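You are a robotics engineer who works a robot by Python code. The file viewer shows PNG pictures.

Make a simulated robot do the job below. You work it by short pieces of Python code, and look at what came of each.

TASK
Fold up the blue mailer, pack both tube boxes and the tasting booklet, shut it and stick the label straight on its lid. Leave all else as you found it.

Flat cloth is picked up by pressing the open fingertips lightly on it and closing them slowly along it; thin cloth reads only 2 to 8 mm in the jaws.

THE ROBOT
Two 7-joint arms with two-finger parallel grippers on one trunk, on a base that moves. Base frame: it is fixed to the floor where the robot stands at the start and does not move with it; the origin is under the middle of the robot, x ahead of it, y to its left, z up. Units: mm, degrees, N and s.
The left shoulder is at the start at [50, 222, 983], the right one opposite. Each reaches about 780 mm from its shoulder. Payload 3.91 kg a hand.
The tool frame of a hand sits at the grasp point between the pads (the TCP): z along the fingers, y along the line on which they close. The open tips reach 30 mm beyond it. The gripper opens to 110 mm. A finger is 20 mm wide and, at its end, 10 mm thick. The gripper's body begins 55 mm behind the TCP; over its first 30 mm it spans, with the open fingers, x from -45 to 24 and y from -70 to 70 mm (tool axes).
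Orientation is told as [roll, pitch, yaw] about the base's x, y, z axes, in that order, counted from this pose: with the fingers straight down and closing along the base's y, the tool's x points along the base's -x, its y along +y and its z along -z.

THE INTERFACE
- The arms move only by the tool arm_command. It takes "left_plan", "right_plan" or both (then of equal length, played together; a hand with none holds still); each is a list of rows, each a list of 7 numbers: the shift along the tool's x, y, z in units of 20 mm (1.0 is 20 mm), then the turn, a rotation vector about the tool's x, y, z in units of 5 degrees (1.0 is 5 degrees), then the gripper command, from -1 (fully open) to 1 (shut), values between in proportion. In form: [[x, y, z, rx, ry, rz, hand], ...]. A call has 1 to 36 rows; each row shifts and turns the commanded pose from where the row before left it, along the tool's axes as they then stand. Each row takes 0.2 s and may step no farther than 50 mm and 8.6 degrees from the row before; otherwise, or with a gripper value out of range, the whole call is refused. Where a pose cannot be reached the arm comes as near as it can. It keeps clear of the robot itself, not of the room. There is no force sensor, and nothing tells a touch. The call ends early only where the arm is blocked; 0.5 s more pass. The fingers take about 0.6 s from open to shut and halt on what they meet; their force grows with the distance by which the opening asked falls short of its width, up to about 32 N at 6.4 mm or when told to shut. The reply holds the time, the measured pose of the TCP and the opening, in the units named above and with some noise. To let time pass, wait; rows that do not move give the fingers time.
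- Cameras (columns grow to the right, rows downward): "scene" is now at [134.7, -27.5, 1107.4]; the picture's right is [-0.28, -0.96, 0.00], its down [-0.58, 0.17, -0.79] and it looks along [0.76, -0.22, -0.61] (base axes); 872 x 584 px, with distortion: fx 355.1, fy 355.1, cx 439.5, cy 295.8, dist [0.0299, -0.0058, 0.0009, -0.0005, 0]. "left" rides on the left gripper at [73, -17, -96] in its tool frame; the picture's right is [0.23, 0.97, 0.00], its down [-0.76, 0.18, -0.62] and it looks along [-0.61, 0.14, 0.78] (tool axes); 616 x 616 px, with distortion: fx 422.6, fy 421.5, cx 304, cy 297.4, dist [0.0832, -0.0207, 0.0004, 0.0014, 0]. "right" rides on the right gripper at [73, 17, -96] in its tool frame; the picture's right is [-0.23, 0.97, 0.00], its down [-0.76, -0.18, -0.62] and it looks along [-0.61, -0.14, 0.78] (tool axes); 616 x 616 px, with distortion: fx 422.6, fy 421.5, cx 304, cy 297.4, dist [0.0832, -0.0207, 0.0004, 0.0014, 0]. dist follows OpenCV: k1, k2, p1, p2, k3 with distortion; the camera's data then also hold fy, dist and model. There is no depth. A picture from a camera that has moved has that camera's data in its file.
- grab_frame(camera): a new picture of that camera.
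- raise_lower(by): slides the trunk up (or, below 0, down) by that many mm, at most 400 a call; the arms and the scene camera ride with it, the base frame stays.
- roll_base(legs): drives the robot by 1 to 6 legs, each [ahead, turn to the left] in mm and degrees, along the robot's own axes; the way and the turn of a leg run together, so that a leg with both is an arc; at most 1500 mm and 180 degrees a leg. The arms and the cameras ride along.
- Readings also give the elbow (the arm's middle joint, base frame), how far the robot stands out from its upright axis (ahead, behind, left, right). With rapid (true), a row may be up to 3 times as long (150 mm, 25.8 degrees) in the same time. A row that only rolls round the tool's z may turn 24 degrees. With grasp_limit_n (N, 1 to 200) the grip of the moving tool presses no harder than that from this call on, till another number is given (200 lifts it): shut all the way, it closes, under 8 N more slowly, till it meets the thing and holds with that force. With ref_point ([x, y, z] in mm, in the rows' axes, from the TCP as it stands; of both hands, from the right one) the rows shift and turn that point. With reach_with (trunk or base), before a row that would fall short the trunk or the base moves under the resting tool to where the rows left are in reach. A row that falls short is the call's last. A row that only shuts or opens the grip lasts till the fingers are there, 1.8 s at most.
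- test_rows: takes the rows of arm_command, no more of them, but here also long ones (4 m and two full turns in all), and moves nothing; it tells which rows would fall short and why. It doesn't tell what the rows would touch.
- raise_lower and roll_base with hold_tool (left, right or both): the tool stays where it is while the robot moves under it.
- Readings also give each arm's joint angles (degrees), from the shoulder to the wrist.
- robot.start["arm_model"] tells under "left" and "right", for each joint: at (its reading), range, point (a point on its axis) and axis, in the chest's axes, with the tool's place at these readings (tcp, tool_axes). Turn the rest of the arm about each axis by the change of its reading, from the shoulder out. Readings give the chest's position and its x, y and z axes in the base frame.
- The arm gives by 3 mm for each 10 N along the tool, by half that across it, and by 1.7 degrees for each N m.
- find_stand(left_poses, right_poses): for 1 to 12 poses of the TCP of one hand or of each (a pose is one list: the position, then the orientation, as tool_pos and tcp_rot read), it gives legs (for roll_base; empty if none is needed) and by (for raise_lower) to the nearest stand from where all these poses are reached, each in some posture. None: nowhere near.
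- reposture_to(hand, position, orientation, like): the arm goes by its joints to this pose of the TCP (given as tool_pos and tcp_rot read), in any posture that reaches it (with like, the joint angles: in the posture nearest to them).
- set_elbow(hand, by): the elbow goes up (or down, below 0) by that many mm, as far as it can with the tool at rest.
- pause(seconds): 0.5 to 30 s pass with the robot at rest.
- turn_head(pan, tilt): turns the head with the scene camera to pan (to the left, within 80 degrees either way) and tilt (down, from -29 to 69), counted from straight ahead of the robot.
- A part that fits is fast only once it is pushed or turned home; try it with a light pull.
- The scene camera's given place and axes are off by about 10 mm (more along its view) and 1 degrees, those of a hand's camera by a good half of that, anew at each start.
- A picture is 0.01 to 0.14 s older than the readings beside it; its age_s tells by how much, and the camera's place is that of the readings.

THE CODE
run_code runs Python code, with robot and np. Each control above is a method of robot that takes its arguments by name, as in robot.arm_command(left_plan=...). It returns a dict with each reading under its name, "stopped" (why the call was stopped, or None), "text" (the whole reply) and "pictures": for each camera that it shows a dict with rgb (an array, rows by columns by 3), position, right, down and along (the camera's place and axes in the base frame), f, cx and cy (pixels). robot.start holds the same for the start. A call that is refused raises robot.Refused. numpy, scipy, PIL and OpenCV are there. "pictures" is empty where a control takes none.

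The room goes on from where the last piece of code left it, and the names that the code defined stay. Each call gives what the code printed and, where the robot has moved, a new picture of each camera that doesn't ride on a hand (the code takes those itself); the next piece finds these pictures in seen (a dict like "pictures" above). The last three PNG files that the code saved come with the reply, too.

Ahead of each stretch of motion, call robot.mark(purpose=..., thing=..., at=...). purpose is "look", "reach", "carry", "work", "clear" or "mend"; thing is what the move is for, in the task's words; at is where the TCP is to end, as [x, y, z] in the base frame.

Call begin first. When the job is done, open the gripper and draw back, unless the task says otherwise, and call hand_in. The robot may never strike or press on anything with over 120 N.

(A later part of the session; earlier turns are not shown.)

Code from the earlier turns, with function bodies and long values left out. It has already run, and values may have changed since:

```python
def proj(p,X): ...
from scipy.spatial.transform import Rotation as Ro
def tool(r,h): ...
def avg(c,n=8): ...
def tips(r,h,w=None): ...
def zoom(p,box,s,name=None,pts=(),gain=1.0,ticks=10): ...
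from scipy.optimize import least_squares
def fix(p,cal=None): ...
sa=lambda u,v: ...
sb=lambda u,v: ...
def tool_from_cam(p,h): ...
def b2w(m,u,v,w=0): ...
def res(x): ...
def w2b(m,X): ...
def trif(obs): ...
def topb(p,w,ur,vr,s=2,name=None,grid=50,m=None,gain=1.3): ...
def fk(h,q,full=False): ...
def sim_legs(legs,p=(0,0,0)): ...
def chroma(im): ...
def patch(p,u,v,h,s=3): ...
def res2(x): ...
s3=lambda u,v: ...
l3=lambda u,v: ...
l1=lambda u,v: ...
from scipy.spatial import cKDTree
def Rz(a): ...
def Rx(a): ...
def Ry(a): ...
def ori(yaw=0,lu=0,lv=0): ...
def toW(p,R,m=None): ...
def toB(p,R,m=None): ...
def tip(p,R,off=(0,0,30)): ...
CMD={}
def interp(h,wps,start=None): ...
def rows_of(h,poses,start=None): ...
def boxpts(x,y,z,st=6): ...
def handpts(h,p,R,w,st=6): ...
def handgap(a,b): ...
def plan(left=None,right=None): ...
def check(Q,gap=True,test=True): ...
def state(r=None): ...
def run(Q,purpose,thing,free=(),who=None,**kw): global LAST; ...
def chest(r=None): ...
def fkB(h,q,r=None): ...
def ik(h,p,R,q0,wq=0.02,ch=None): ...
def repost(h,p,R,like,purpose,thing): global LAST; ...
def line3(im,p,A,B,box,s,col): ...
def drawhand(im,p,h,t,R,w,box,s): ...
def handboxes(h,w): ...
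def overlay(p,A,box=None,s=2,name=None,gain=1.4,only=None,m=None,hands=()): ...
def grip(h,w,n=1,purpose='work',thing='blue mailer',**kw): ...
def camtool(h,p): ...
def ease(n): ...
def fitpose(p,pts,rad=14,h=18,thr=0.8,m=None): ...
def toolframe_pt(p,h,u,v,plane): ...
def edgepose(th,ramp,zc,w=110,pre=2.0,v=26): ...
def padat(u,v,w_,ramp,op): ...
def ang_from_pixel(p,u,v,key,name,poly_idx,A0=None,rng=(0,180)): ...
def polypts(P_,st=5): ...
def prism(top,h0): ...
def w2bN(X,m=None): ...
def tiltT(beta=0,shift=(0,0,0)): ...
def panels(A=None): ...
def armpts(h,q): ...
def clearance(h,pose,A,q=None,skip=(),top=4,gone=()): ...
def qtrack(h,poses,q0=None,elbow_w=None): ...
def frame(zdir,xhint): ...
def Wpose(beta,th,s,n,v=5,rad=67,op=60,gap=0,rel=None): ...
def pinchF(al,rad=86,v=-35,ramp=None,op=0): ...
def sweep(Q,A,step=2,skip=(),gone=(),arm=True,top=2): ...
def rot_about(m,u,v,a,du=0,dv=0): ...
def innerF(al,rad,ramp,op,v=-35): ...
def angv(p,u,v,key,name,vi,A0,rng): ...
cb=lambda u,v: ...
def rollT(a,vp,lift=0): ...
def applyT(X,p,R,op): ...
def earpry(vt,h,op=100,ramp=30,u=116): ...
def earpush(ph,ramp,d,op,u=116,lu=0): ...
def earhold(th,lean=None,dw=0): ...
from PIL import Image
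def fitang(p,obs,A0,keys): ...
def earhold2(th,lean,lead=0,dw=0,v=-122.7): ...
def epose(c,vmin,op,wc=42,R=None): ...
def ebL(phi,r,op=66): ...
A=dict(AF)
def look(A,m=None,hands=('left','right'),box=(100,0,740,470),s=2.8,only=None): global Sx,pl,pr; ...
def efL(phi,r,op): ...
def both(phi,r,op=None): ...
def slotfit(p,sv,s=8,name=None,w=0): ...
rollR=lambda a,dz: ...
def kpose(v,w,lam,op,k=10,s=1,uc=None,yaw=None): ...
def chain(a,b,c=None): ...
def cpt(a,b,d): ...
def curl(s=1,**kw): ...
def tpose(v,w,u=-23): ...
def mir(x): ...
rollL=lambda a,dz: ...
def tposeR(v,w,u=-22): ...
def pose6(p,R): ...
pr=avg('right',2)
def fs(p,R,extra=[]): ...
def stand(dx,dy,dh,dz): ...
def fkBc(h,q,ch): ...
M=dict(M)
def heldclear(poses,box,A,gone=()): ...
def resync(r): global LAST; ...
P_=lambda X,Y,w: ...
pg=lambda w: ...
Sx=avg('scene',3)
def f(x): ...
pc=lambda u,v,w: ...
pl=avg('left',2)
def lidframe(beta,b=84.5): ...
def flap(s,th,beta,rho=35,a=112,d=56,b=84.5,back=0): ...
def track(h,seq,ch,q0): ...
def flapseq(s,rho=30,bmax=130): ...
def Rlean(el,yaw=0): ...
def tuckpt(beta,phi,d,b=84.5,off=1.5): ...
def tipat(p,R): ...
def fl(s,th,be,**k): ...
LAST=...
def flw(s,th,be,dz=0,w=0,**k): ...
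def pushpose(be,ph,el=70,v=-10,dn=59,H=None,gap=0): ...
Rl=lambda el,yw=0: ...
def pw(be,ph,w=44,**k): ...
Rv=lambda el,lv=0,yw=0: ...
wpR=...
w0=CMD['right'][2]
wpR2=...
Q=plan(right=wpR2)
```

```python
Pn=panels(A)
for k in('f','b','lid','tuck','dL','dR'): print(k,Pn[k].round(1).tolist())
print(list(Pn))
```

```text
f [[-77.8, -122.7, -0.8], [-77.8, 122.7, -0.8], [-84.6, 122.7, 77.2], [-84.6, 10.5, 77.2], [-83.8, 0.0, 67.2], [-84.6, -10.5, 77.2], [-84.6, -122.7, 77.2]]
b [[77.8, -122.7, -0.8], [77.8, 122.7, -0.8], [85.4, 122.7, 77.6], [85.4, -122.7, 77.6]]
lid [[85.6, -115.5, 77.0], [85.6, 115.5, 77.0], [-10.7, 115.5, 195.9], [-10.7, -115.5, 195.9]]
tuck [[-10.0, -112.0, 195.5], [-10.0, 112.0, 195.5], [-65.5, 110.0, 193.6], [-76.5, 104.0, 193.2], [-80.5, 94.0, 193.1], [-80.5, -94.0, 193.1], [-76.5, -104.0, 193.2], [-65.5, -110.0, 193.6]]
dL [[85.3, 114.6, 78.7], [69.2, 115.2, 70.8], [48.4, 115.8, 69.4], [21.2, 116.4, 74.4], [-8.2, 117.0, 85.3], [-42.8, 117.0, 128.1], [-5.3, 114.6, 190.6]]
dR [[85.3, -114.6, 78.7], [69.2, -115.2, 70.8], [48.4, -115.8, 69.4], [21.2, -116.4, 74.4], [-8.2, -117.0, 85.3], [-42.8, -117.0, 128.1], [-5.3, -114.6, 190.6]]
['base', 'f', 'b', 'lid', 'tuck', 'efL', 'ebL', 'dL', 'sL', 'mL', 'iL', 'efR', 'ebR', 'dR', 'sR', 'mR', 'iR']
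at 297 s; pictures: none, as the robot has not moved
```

```python
def fitall(obs,A0,keys,m0=None,pose=True):
    m0=m0 or M
    def un(x):
        m=dict(m0); A_=dict(A0); 
        if pose: m['x']=m0['x']+x[0]; m['y']=m0['y']+x[1]; m['yaw']=m0['yaw']+x[2]
        A_.update(zip(keys,x[3:])); return m,A_
    def f(x):
        m,A_=un(x); Pn=panels(A_)
        return np.concatenate([proj(q,b2w(m,*(Pn[n][i]+np.array(o))))[0]-np.array(uv) for q,n,i,o,uv in obs]+[1e-3*x[:3]])
    s=least_squares(f,[0,0,0]+[A0.get(k,0) for k in keys]); m,A_=un(s.x)
    print('shift',w2b(m0,b2w(m,0,0,0)).round(1),'yaw',round(m['yaw']-m0['yaw'],2),dict(zip(keys,s.x[3:].round(1))),s.fun[:-3].round(1)); return m,A_
S=fix(Sx); Rr2=fix(pr); sc=lambda x,y:(200+x/3.7-.5,130+y/3.7-.5); rc=lambda x,y:((x-924)/1.5-.5,y/1.5-.5); lc=lambda x,y:(x/1.5-.5,y/1.5-.5); Z=(0,0,0)
obs=[(S,'f',2,Z,sc(320,967)),(S,'f',6,Z,sc(1208,977)),(S,'f',1,(-1,0,-1),sc(380,1133)),(S,'f',0,(-1,0,-1),sc(1183,1146)),
(S,'lid',2,Z,sc(331,506)),(S,'lid',3,Z,sc(1177,505)),(S,'tuck',4,Z,sc(300,642)),(S,'tuck',5,Z,sc(1128,642)),(S,'dL',5,Z,sc(343,768)),(S,'dR',5,Z,sc(1178,776)),
(Rr2,'b',1,(1,0,-1),rc(1043,350)),(Rr2,'b',0,(1,0,-1),rc(1745,284)),(Rr2,'b',3,(1,0,0),rc(1803,478))]
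m1,A1=fitall(obs,A,['b','f','lid','tuck'])
a=overlay(pr,A1,(0,0,616,616),1.5,None,m=m1); b=overlay(pl,A1,(0,0,616,616),1.5,None,m=m1); Image.fromarray(np.hstack([b,a])).save('o.png'); overlay(Sx,A1,(200,130,680,470),3.7,'o2.png',m=m1);
```

```text
shift [ 6.9 -0.7  0. ] yaw 0.57 {'b': np.float64(88.3), 'f': np.float64(86.0), 'lid': np.float64(44.1), 'tuck': np.float64(46.7)} [-1.7 -0.3 -1.5 -0.3  0.6  0.6 -2.5  0.7 -1.1 -0.4  1.1 -0.6 -1.1  0.
  0.8  0.4 -0.   0.5 -0.  -0.4  4.2 -1.6 -3.4 -1.3  2.  -0.1]
at 297 s; pictures: o.png, o2.png
```

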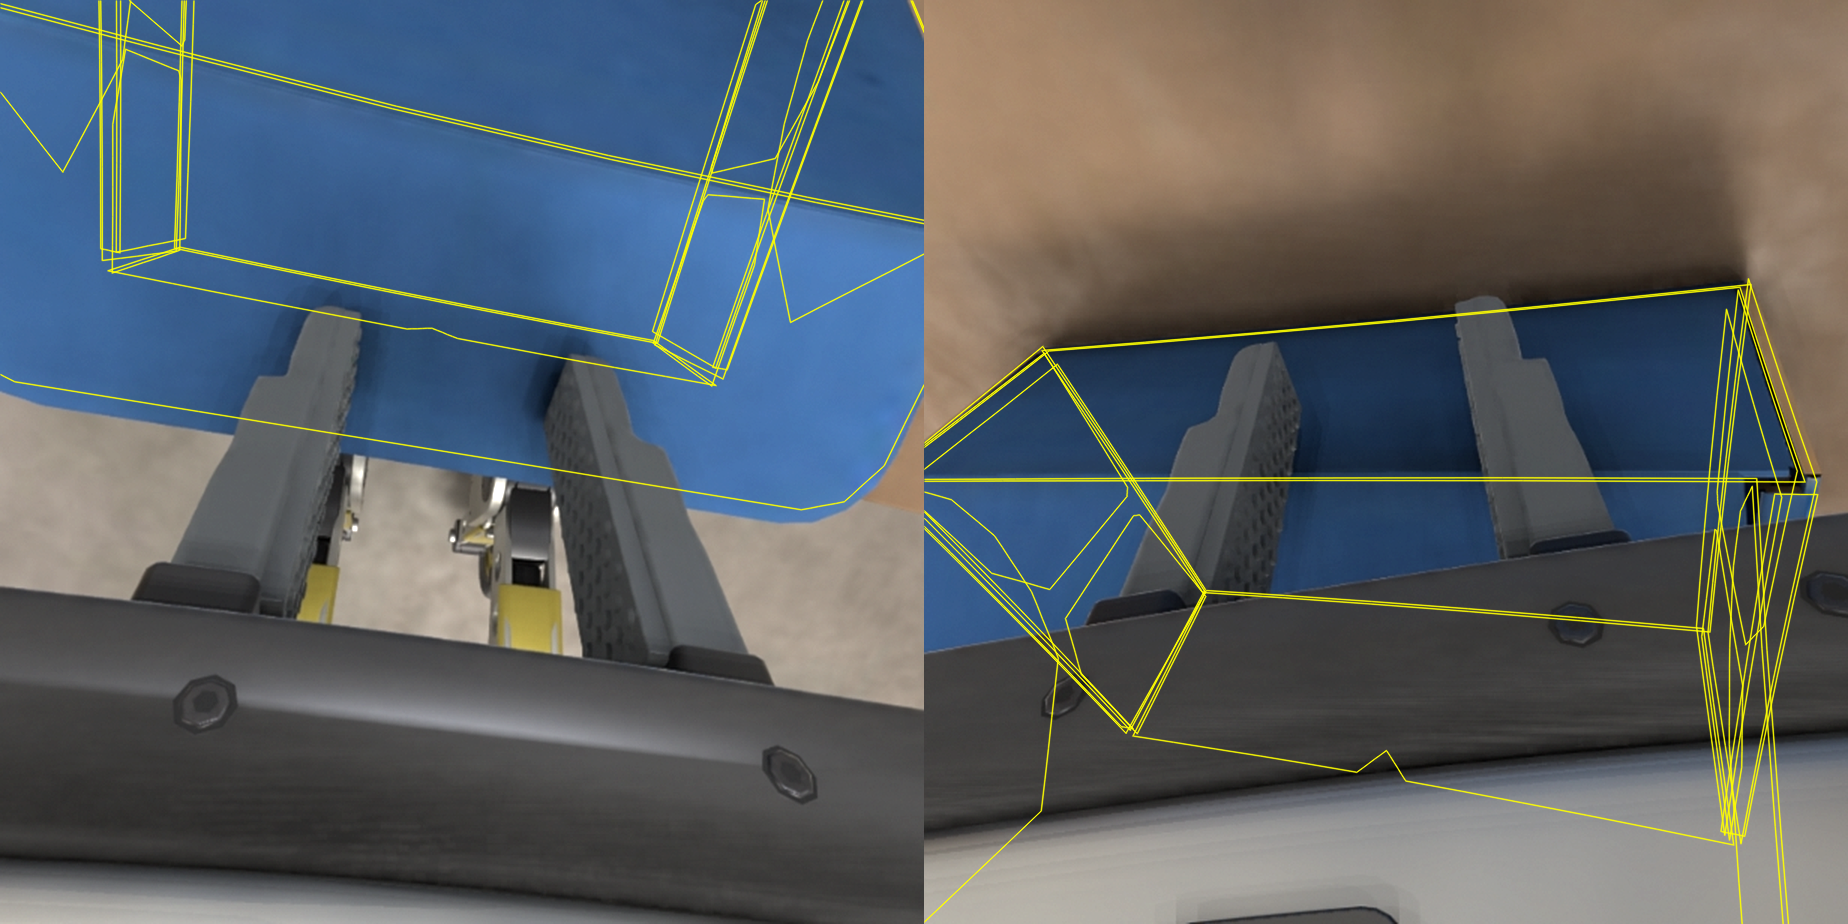

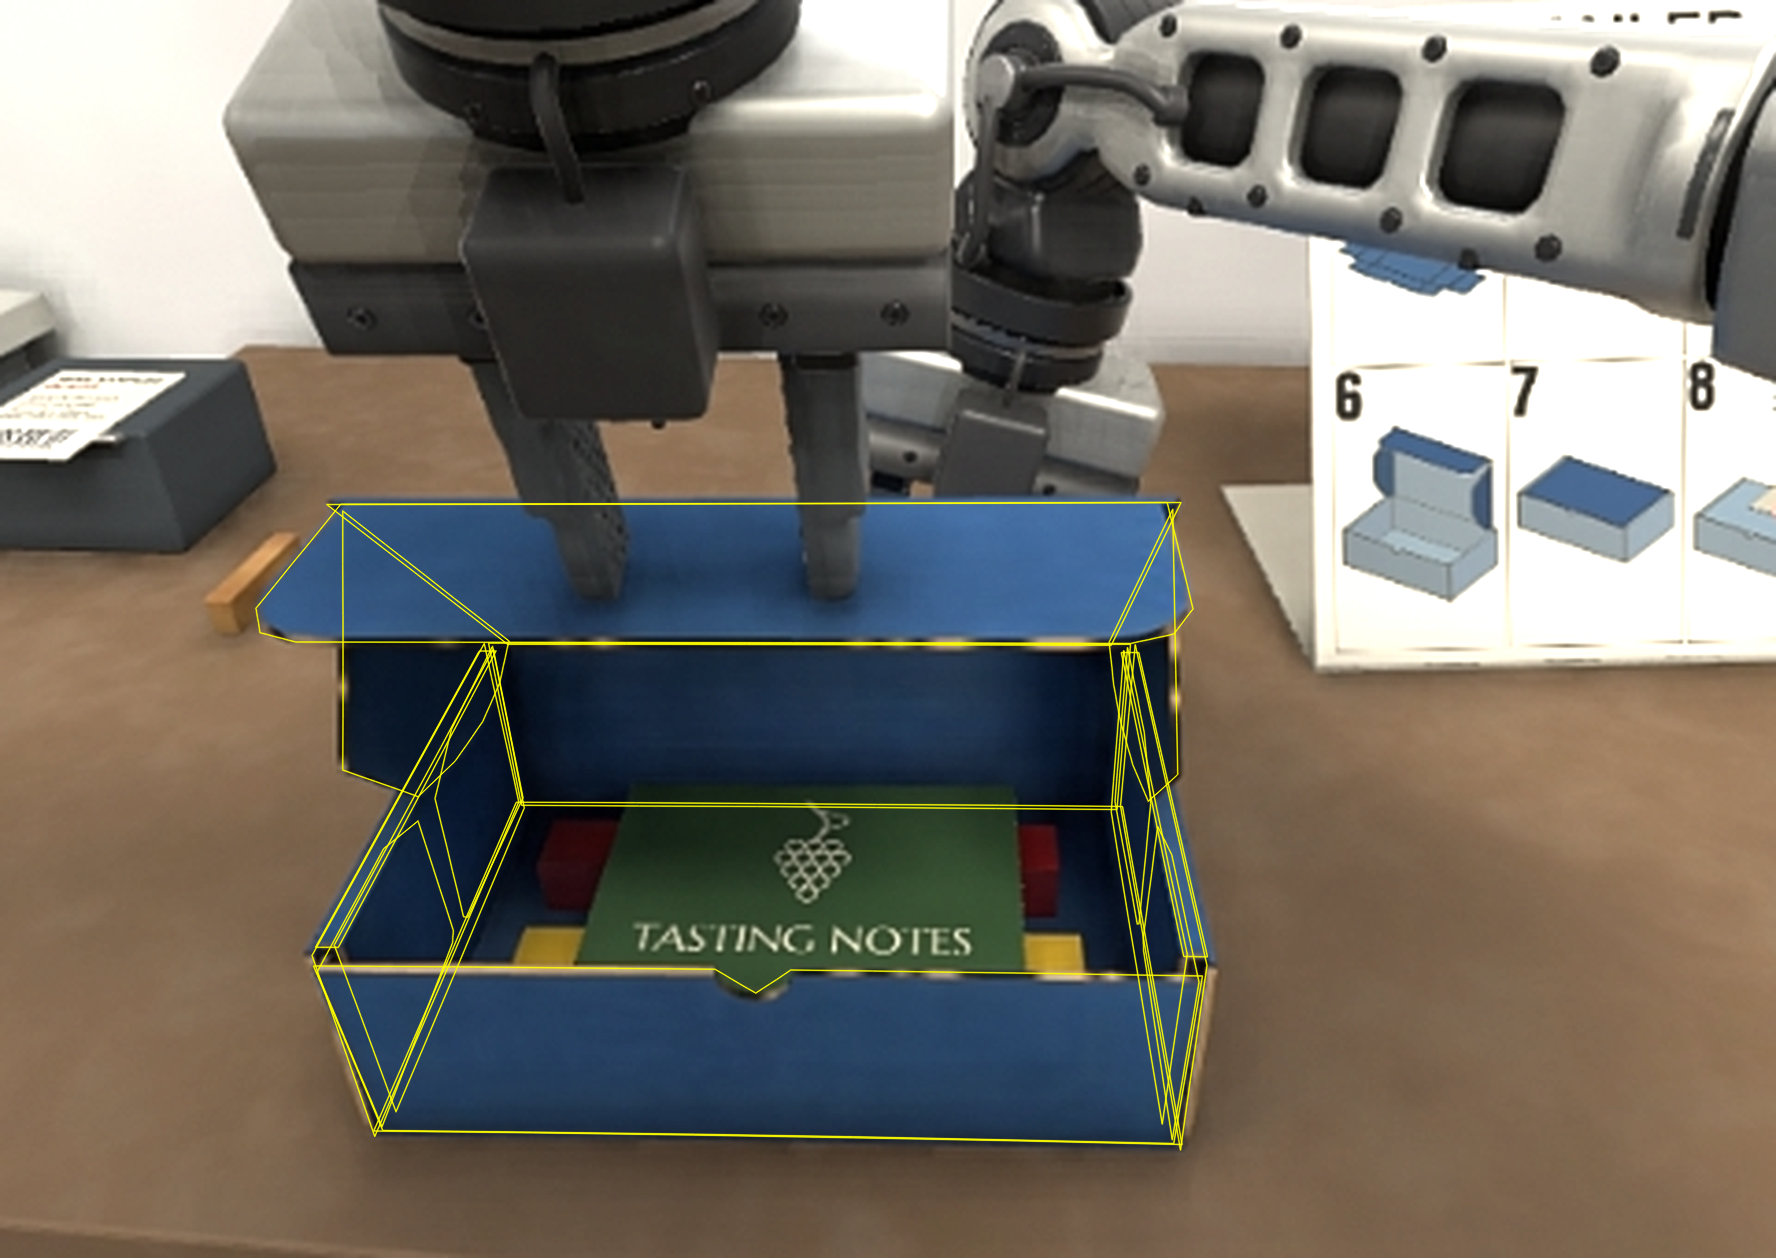

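```python
M.update(m1); A=A1
Hh=panels(A)['lid'][:2].mean(0); print(Hh)
def tuckrel(h='left'):
    p,R=toB(*tool(LAST,h)); tip=p+R@[0,0,30]; P_=panels(A)['tuck']; C=P_[:2].mean(0); et=P_[4:6].mean(0)-C; et/=np.linalg.norm(et); no=np.array([et[2],0,-et[0]])
    for nm,c in(('near',tip-10*R[:,0]),('far',tip+10*R[:,0])): print(nm,c.round(1),'d',round((c-C)@et,1),'off',round((c-C)@no,1))
tuckrel(); state()
print(toB(*CMD['left'][:2])[0],pushpose(132.4,46.7,H=Hh,dn=56,v=1)[0])
```

```text
[80.32111905  0.         77.25956517]
near [-79.9   0.8 194.7] d 57.7 off 3.9
far [-61.1   0.7 201.5] d 39.0 off 11.0
left tcp [-80.6   0.8 226.3] err [-3.6 -0.6  0.9] rot err [-0.1  0.2  0.2] w 44.0 q [134, 24, -102, 108, -69, 81, 78] elbow [-233.  278.  411.]
right tcp [100.9 -48.3  88. ] err [ 0.2 -0.2 -0.9] rot err [-0.  -0.2 -0.2] w 40.0 q [101, 7, -103, 50, -64, 78, 43] elbow [-121. -282.  273.]
t 296.6 stopped None chest [-473.  -58.  221.]
[-77.02080593   1.44863965 225.39502628] [-79.68035479   1.         224.23363706]
at 297 s; pictures: none, as the robot has not moved
```

```python
def pq(be,ph,off,w=44,dn=57.5,el=70):
    p,R=pushpose(be,ph,el=el,H=Hh,dn=dn,v=1); return (*toW(p+np.array(off,float),R),w)
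path=[(133,51),(134,58),(135.3,66),(136.7,74),(138.3,82),(140,89),(142,95),(144,100),(146,103)]
offs=[(np.interp(i,[0,8],[4.2,5.5]),0,np.interp(i,[0,8],[1.2,0])) for i in range(9)]
QL=[tuple(CMD['left'])]*2+[pq(b,p,o) for (b,p),o in zip(path,offs)]
pR_,RR_=tipat((92.3,-40,60),Rv(90,-15))
Q=plan(left=QL,right=[(3,pR_,RR_,40)]) if False else {'left':QL,'right':interp('right',[(3,pR_,RR_,40)])}
Q['right']=Q['right']+[Q['right'][-1]]*(len(QL)-3)
check(Q)
r=run(Q,'work','tuck flap of the blue mailer')
A.update(lid=146-A['b'],tuck=103)
look(A,box=(200,130,680,470),s=3.7)
```

```text
left 11 max step 11.2 mm 0.6 deg
right 11 max step 4.0 mm 0.2 deg
hand gap ((79, 'cam', 'wrist'), 10) end ((79, 'cam', 'wrist'), 10)
every row is in reach
left tcp [-75.7   0.8 155.8] err [-0.2 -0.2  2.7] rot err [-0.3  0.3 -0. ] w 44.0 q [128, 24, -107, 114, -78, 74, 84] elbow [-208.  277.  387.]
right tcp [ 94.3 -49.7  88.4] err [ 2.  -1.9 -0.5] rot err [-0.1 -0.3 -0.1] w 40.0 q [102, 8, -103, 53, -64, 78, 44] elbow [-124. -291.  274.]
t 299.2 stopped None chest [-473.  -58.  221.]
at 299 s; pictures: scene, o.png, o2.png
```

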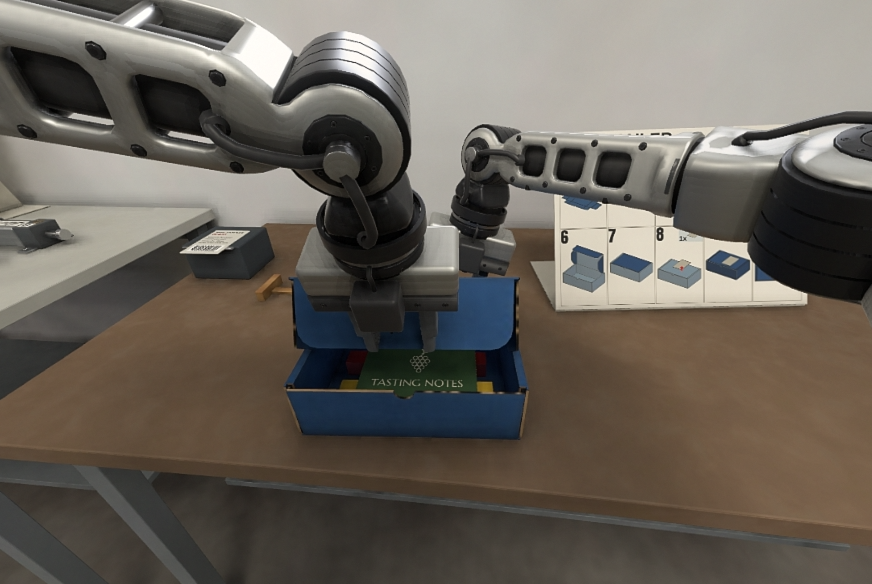

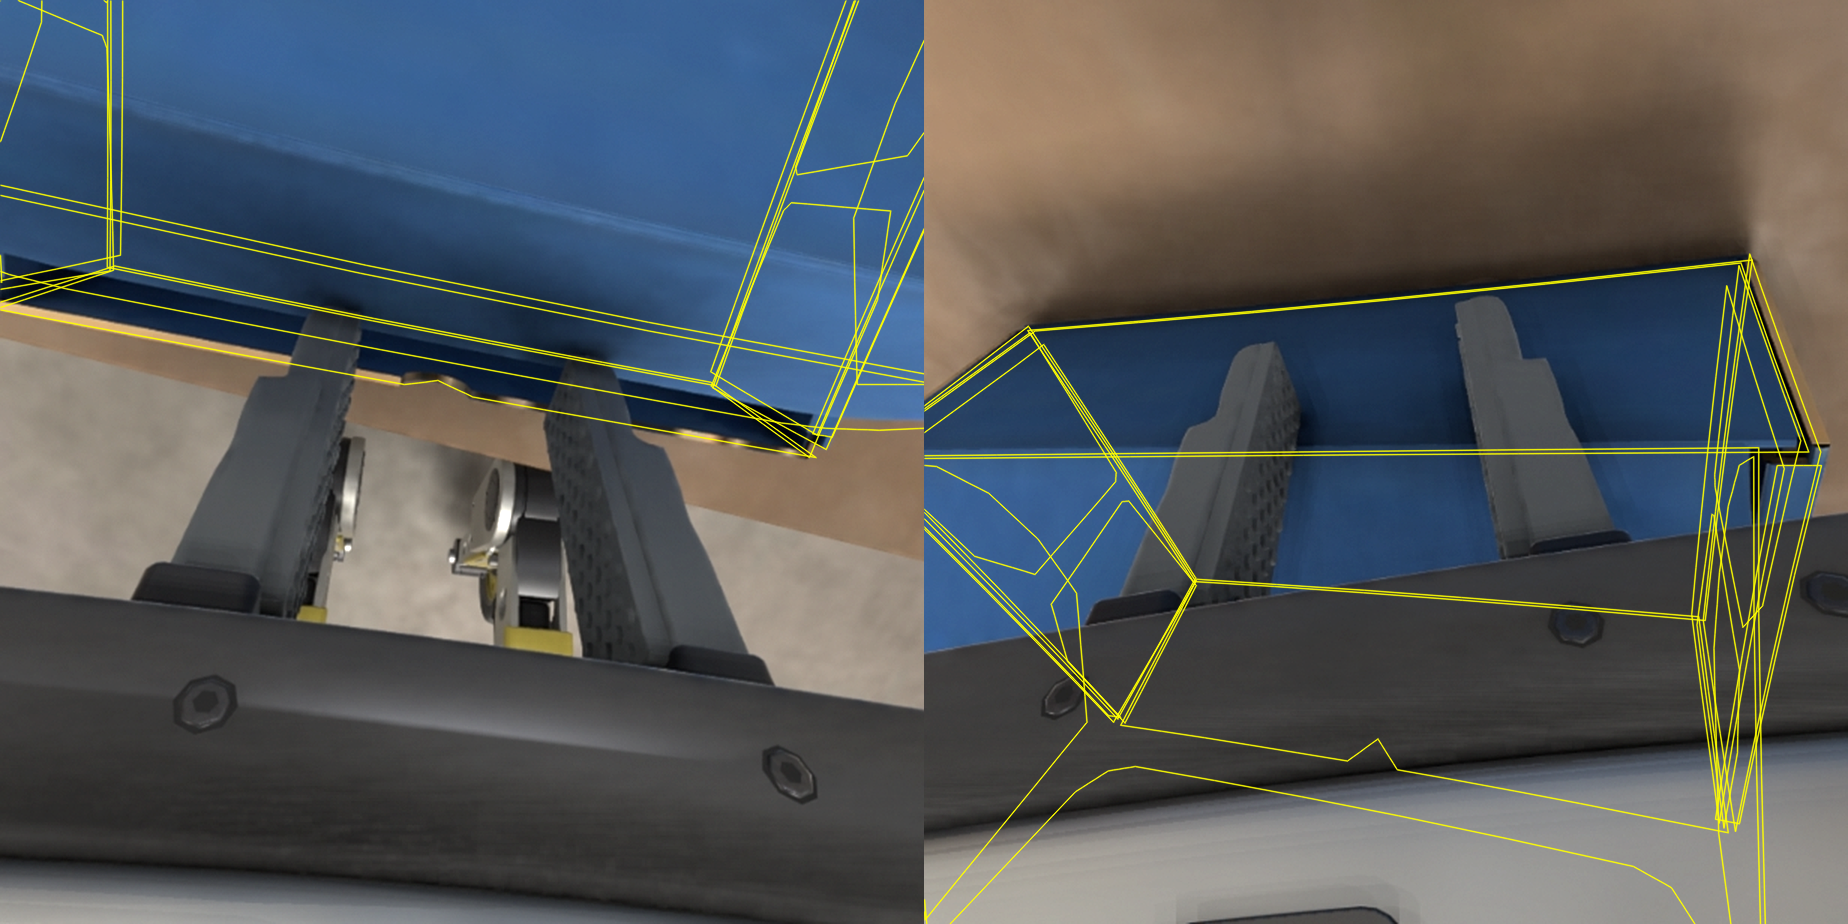

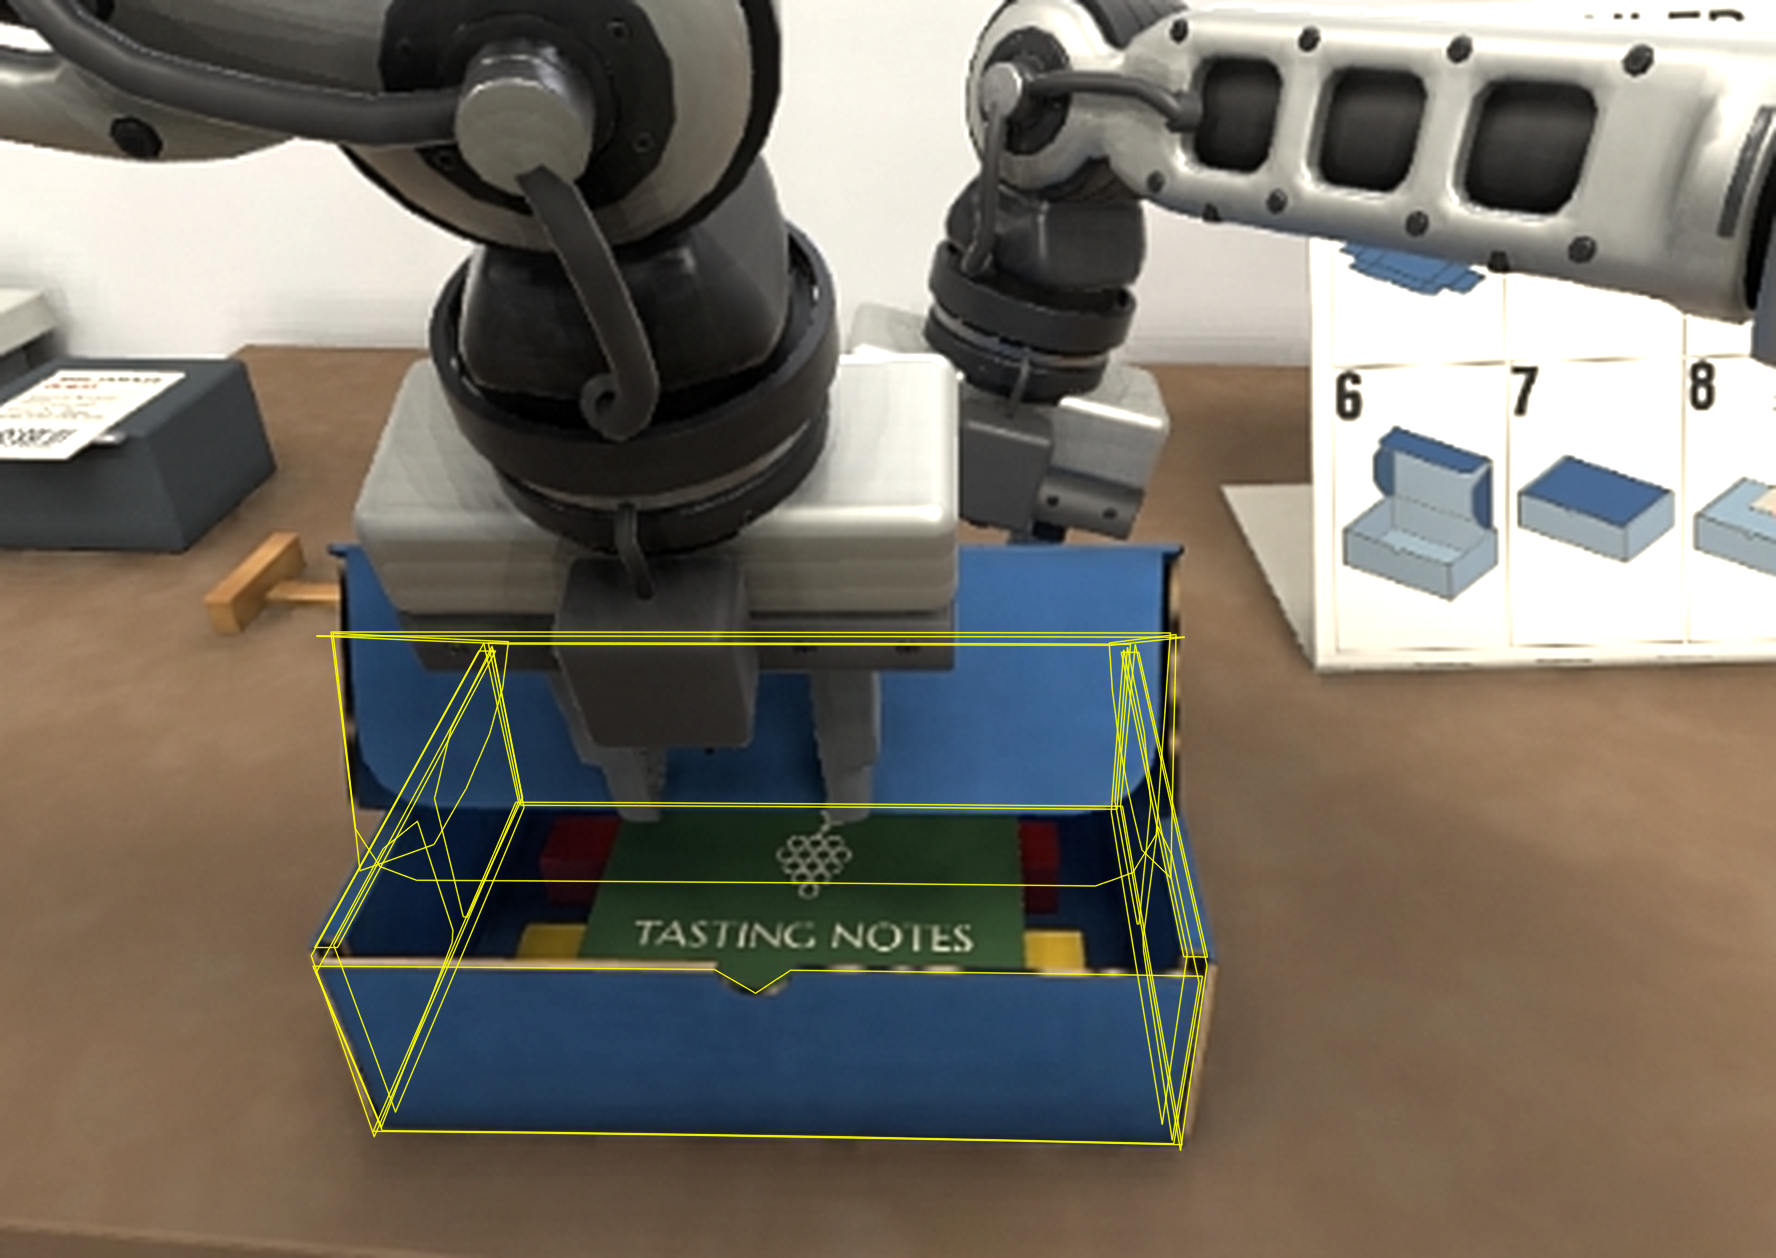

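```python
S=fix(Sx); Ll=fix(pl)
obs=[(S,'lid',2,Z,sc(329,550)),(S,'lid',3,Z,sc(1183,551)),(S,'tuck',4,Z,sc(412,810)),(S,'tuck',5,Z,sc(1100,812)),(S,'dL',5,Z,sc(353,807)),(S,'dR',5,Z,sc(1178,810))]
_,A2=fitall(obs,dict(A,lid=49,tuck=110,b=87.5),['lid','tuck'],pose=False)
A=A2; print(A['b']+A['lid']); tuckrel()
a=overlay(pr,A,(0,0,616,616),1.5,None,only=['lid','tuck','b','f']); b=overlay(pl,A,(0,0,616,616),1.5,None,only=['lid','tuck','f']); Image.fromarray(np.hstack([b,a])).save('o.png'); overlay(Sx,A,(260,240,560,450),6,'o2.png',only=['lid','tuck','f','dL','dR'],hands=('left',));
print(panels(A)['tuck'].round(1),panels(A)['dL'].round(1))
```

```text
shift [0. 0. 0.] yaw 0.0 {'lid': np.float64(50.1), 'tuck': np.float64(103.8)} [-1.8  0.4 -0.2 -0.1 -1.  -1.1 -0.5 -0.5 -1.   0.4 -0.8  1. ]
137.63262254714618
near [-75.1   0.7 124.2] d 70.9 off 12.5
far [-56.2   0.7 131. ] d 56.0 off -0.8
[[ -30.1 -112.   180.5]
 [ -30.1  112.   180.5]
 [ -56.7  110.   131.8]
 [ -61.9  104.   122.1]
 [ -63.9   94.   118.6]
 [ -63.9  -94.   118.6]
 [ -61.9 -104.   122.1]
 [ -56.7 -110.   131.8]] [[ 81.  114.6  78.8]
 [ 66.3 115.2  68.6]
 [ 46.  115.8  64.1]
 [ 18.3 116.4  65. ]
 [-12.4 117.   71.4]
 [-53.  117.  108.4]
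 [-25.4 114.6 175.9]]
at 299 s; pictures: o.png, o2.png
```

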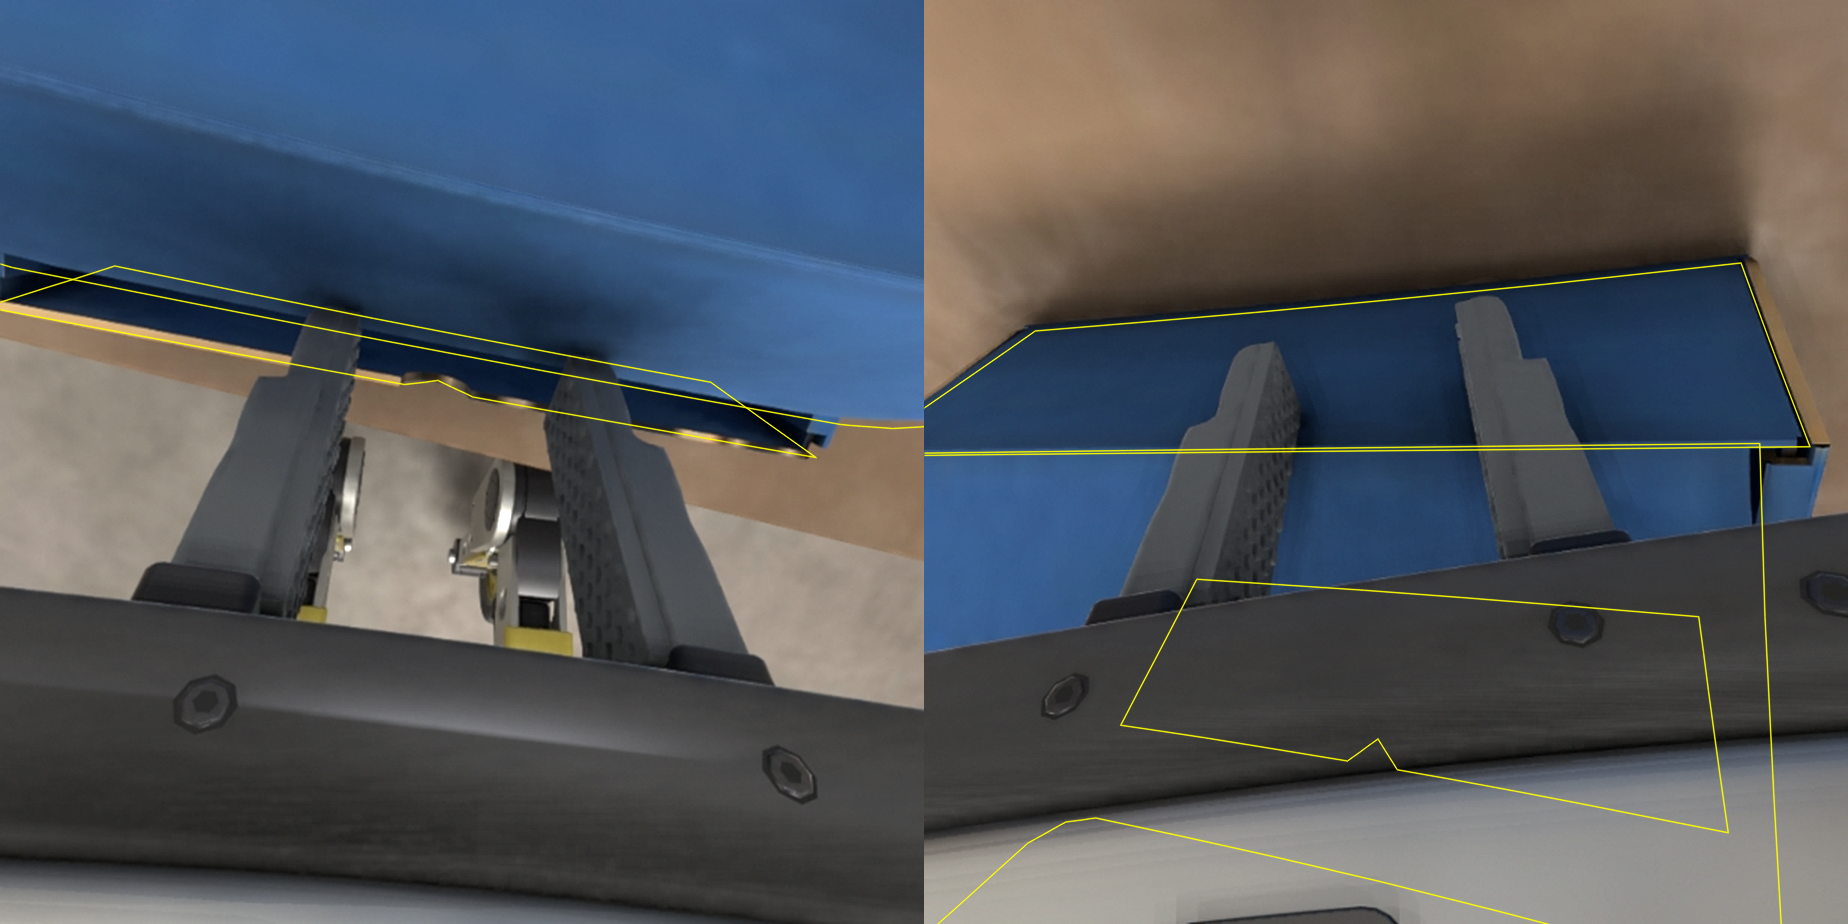

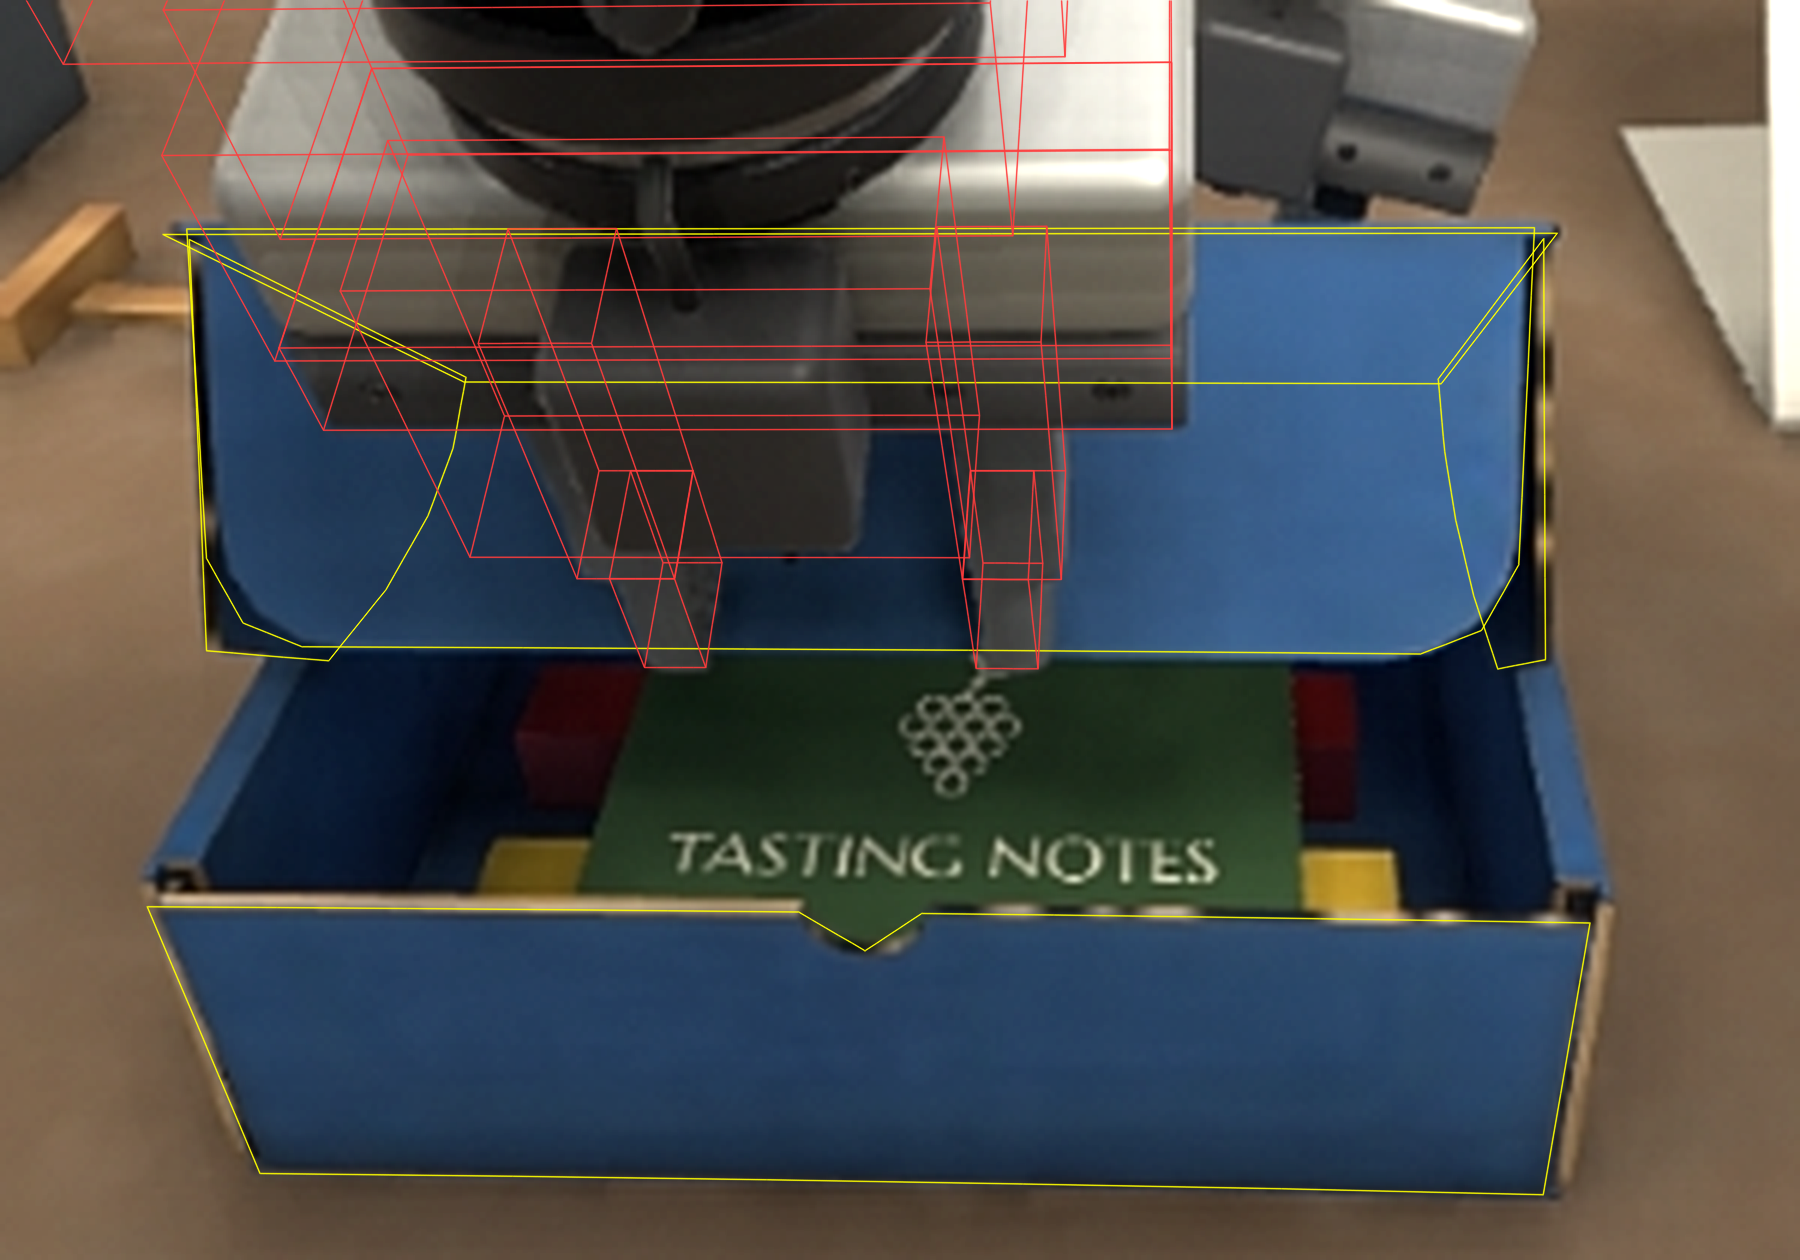

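```python
Hh=panels(A)['lid'][:2].mean(0); print(Hh)
from scipy.optimize import brentq
def Rstr(el):
    z=np.array([np.cos(np.radians(el)),0,-np.sin(np.radians(el))]); x=np.array([0,-1.,0]); return np.column_stack([x,np.cross(z,x),z])
def straddle(be,ph,o=52,d=42,v=-20,elmax=86,el=None):
    ea=np.array([np.cos(np.radians(be)),0,np.sin(np.radians(be))]); nl=np.array([ea[2],0,-ea[0]]); g=np.radians(be+ph)
    et=np.array([np.cos(g),0,np.sin(g)]); no=np.array([np.sin(g),0,-np.cos(g)]); C=Hh+152*ea; P1=C+d*et+1.5*no
    yp=lambda e:np.array([np.sin(np.radians(e)),0,np.cos(np.radians(e))]); f=lambda e:(P1+o*yp(e)-C)@nl-1.5
    if el is None: el=elmax if f(elmax)>0 else brentq(f,30,elmax)
    R=Rstr(el); p,_=tipat(P1+o/2*yp(el)+[0,v,0],R); return p,R,el,-(P1+o*yp(el)-C)@ea,f(el)
for be,ph in[(137.6,45),(137.6,57),(138,70),(139,80),(141,92),(144,101),(148,105),(152,105),(157,102),(162,99)]:
    p,R,el,e,g=straddle(be,ph); print(be,ph,p.round(1),round(el,1),'e',round(e,1),'gap',round(g,1),handgap((*toW(p,R),52),CMD['right']))
# lift-off arc
pc=toB(*CMD['left'][:2])[0]; C=panels(A)['tuck'][:2].mean(0)
far=pc+Rlean(70)@[10,0,30]; rel=far-C; arc=[]
for dg in(10,24,38,50):
    q=C+Ry(dg)@rel; arc.append((1,pc+(q-far),Rlean(70),44))
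print([a[1].round(1) for a in arc])
ph_,Rh_,*_=straddle(137.6,45); ph_=ph_+[0,0,10]
Rmid=Ro.from_matrix(Rlean(70))*Ro.from_rotvec(0.36*(Ro.from_matrix(Rlean(70)).inv()*Ro.from_matrix(Rh_)).as_rotvec())
wp=arc+[(4,np.array([-88,-4,222.]),Rmid.as_matrix(),46),(7,ph_,Rh_,50)]
Q=plan(left=wp); check(Q)
def Ai(i): return dict(A,tuck=max(50,[94,80,66,54][i] if i<4 else 50))
for i,q in enumerate(Q['left']): print(i,clearance('left',q,Ai(i),top=2))
print(qtrack('left',Q['left'])[-1])
```

```text
[81.53071408  0.         77.16004463]
137.6 45 [-48.9 -20.  211. ] 86 e 5.1 gap 7.5 (46, 'rail', 'wrist')
137.6 57 [-47.9 -20.  202.3] 86 e 11.7 gap 1.7 (45, 'rail', 'wrist')
138 70 [-48.3 -20.  194.2] 80.9 e 16.9 gap 0.0 (51, 'rail', 'wrist')
139 80 [-48.8 -20.  187. ] 76.0 e 21.0 gap -0.0 (55, 'tip-1', 'bump')
141 92 [-47.5 -20.  176.7] 72.2 e 28.4 gap -0.0 (52, 'tip-1', 'bump')
144 101 [-46.3 -20.  166.1] 70.2 e 35.8 gap 0.0 (50, 'tip-1', 'bump')
148 105 [-48.7 -20.  155.7] 67.3 e 39.4 gap -0.0 (52, 'tip-1', 'bump')
152 105 [-53.9 -20.  146.4] 63.3 e 39.4 gap -0.0 (58, 'tip-1', 'bump')
157 102 [-62.1 -20.  134.9] 57.4 e 36.7 gap -0.0 (67, 'tip-1', 'bump')
162 99 [-69.2 -20.  122.5] 51.8 e 34.0 gap 0.0 (77, 'tip-1', 'bump')
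[array([-84.2,   1. , 158.4]), array([-94.5,   1. , 168.1]), array([-102.2,    1. ,  180. ]), array([-106.3,    1. ,  191.5])]
left 15 max step 14.2 mm 8.3 deg
hand gap ((47, 'rail', 'wrist'), 14) end ((47, 'rail', 'wrist'), 14)
every row is in reach
0 [(1, 'tip-1', 'tuck'), (2, 'tip+1', 'tuck')]
1 [(1, 'tip+1', 'tuck'), (1, 'tip-1', 'tuck')]
2 [(2, 'tip+1', 'tuck'), (2, 'tip-1', 'tuck')]
3 [(1, 'tip+1', 'tuck'), (1, 'tip-1', 'tuck')]
4 [(0, 'tip-1', 'tuck'), (1, 'tip+1', 'tuck')]
5 [(9, 'tip+1', 'tuck'), (10, 'tip-1', 'tuck')]
6 [(15, 'tip+1', 'tuck'), (17, 'tip-1', 'tuck')]
7 [(18, 'tip+1', 'tuck'), (19, 'tip-1', 'tuck')]
8 [(17, 'tip+1', 'tuck'), (18, 'tip-1', 'tuck')]
9 [(16, 'tip+1', 'tuck'), (17, 'tip-1', 'tuck')]
10 [(16, 'tip+1', 'tuck'), (16, 'tip-1', 'lid')]
11 [(14, 'tip-1', 'lid'), (14, 'tip-1', 'tuck')]
12 [(13, 'tip-1', 'lid'), (13, 'tip-1', 'tuck')]
13 [(14, 'tip+1', 'tuck'), (14, 'tip-1', 'lid')]
14 [(15, 'tip+1', 'tuck'), (16, 'tip-1', 'lid')]
(array([118.96327677,  16.37397047, -91.72879238,  86.3524431 ,
       -66.31082785,  96.60137426, -20.97941259]), 0.001807796363226888)
at 299 s; pictures: scene
```

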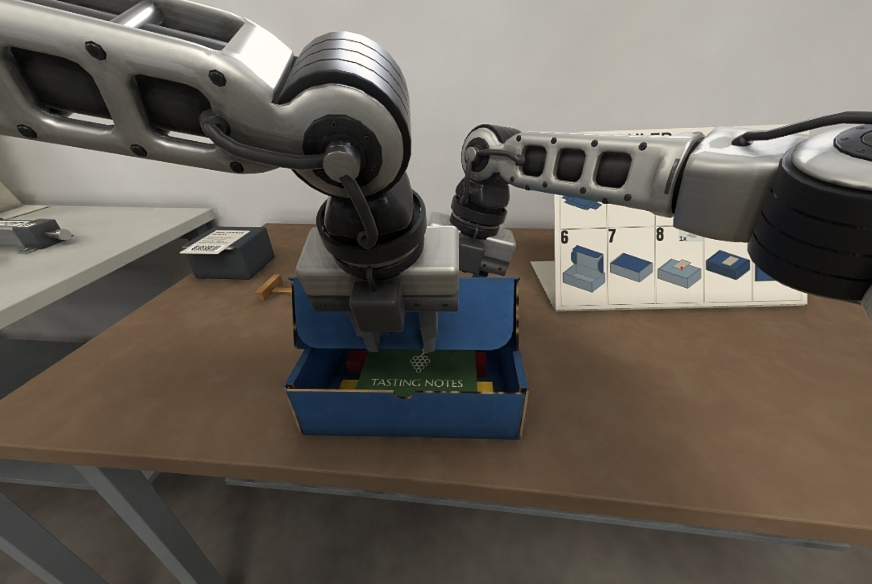

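```python
SK=dict(v=-8,elmax=80)
ph_,Rh_,*_=straddle(137.6,47,**SK); ph_=ph_+[0,0,8]
Rmid=Ro.from_matrix(Rlean(70))*Ro.from_rotvec(0.36*(Ro.from_matrix(Rlean(70)).inv()*Ro.from_matrix(Rh_)).as_rotvec())
arc[3]=(1,arc[3][1]+[1,0,4],Rlean(70),44)
wp=arc+[(4,np.array([-86,-2,221.]),Rmid.as_matrix(),46),(7,ph_,Rh_,50)]
Q=plan(left=wp); check(Q)
ap=armpts('right',np.array(LAST['right_joint angles'],float)); hp=handpts('left',ph_,Rh_,50)
print([(k,kk,round(cKDTree(v[0]).query(p)[0].min()-v[1])) for k,v in ap.items() for kk,p in hp.items() if kk in('cam','body')])
r=run(Q,'mend','lid of the blue mailer')
A.update(tuck=55)
look(A,box=(200,130,680,470),s=3.7,only=['lid','tuck','f','b','dL','dR'])
```

```text
left 15 max step 15.8 mm 8.3 deg
hand gap ((55, 'cam', 'wrist'), 10) end ((60, 'rail', 'wrist'), 14)
every row is in reach
[('fore', 'body', 83), ('fore', 'cam', 47), ('elbow', 'body', 204), ('elbow', 'cam', 142), ('upper', 'body', 209), ('upper', 'cam', 147)]
left tcp [-54.   -7.5 222.4] err [-1.7  0.5  2.6] rot err [-0.1 -0.1  0.4] w 49.8 q [121, 20, -93, 94, -70, 93, -18] elbow [-189.  260.  366.]
right tcp [ 93.9 -50.2  88.8] err [ 1.6 -2.5 -0.1] rot err [-0.1  0.2  0.1] w 40.0 q [101, 8, -102, 53, -64, 78, 44] elbow [-124. -289.  276.]
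t 303.0 stopped None chest [-473.  -58.  221.]
at 303 s; pictures: scene, o.png, o2.png
```

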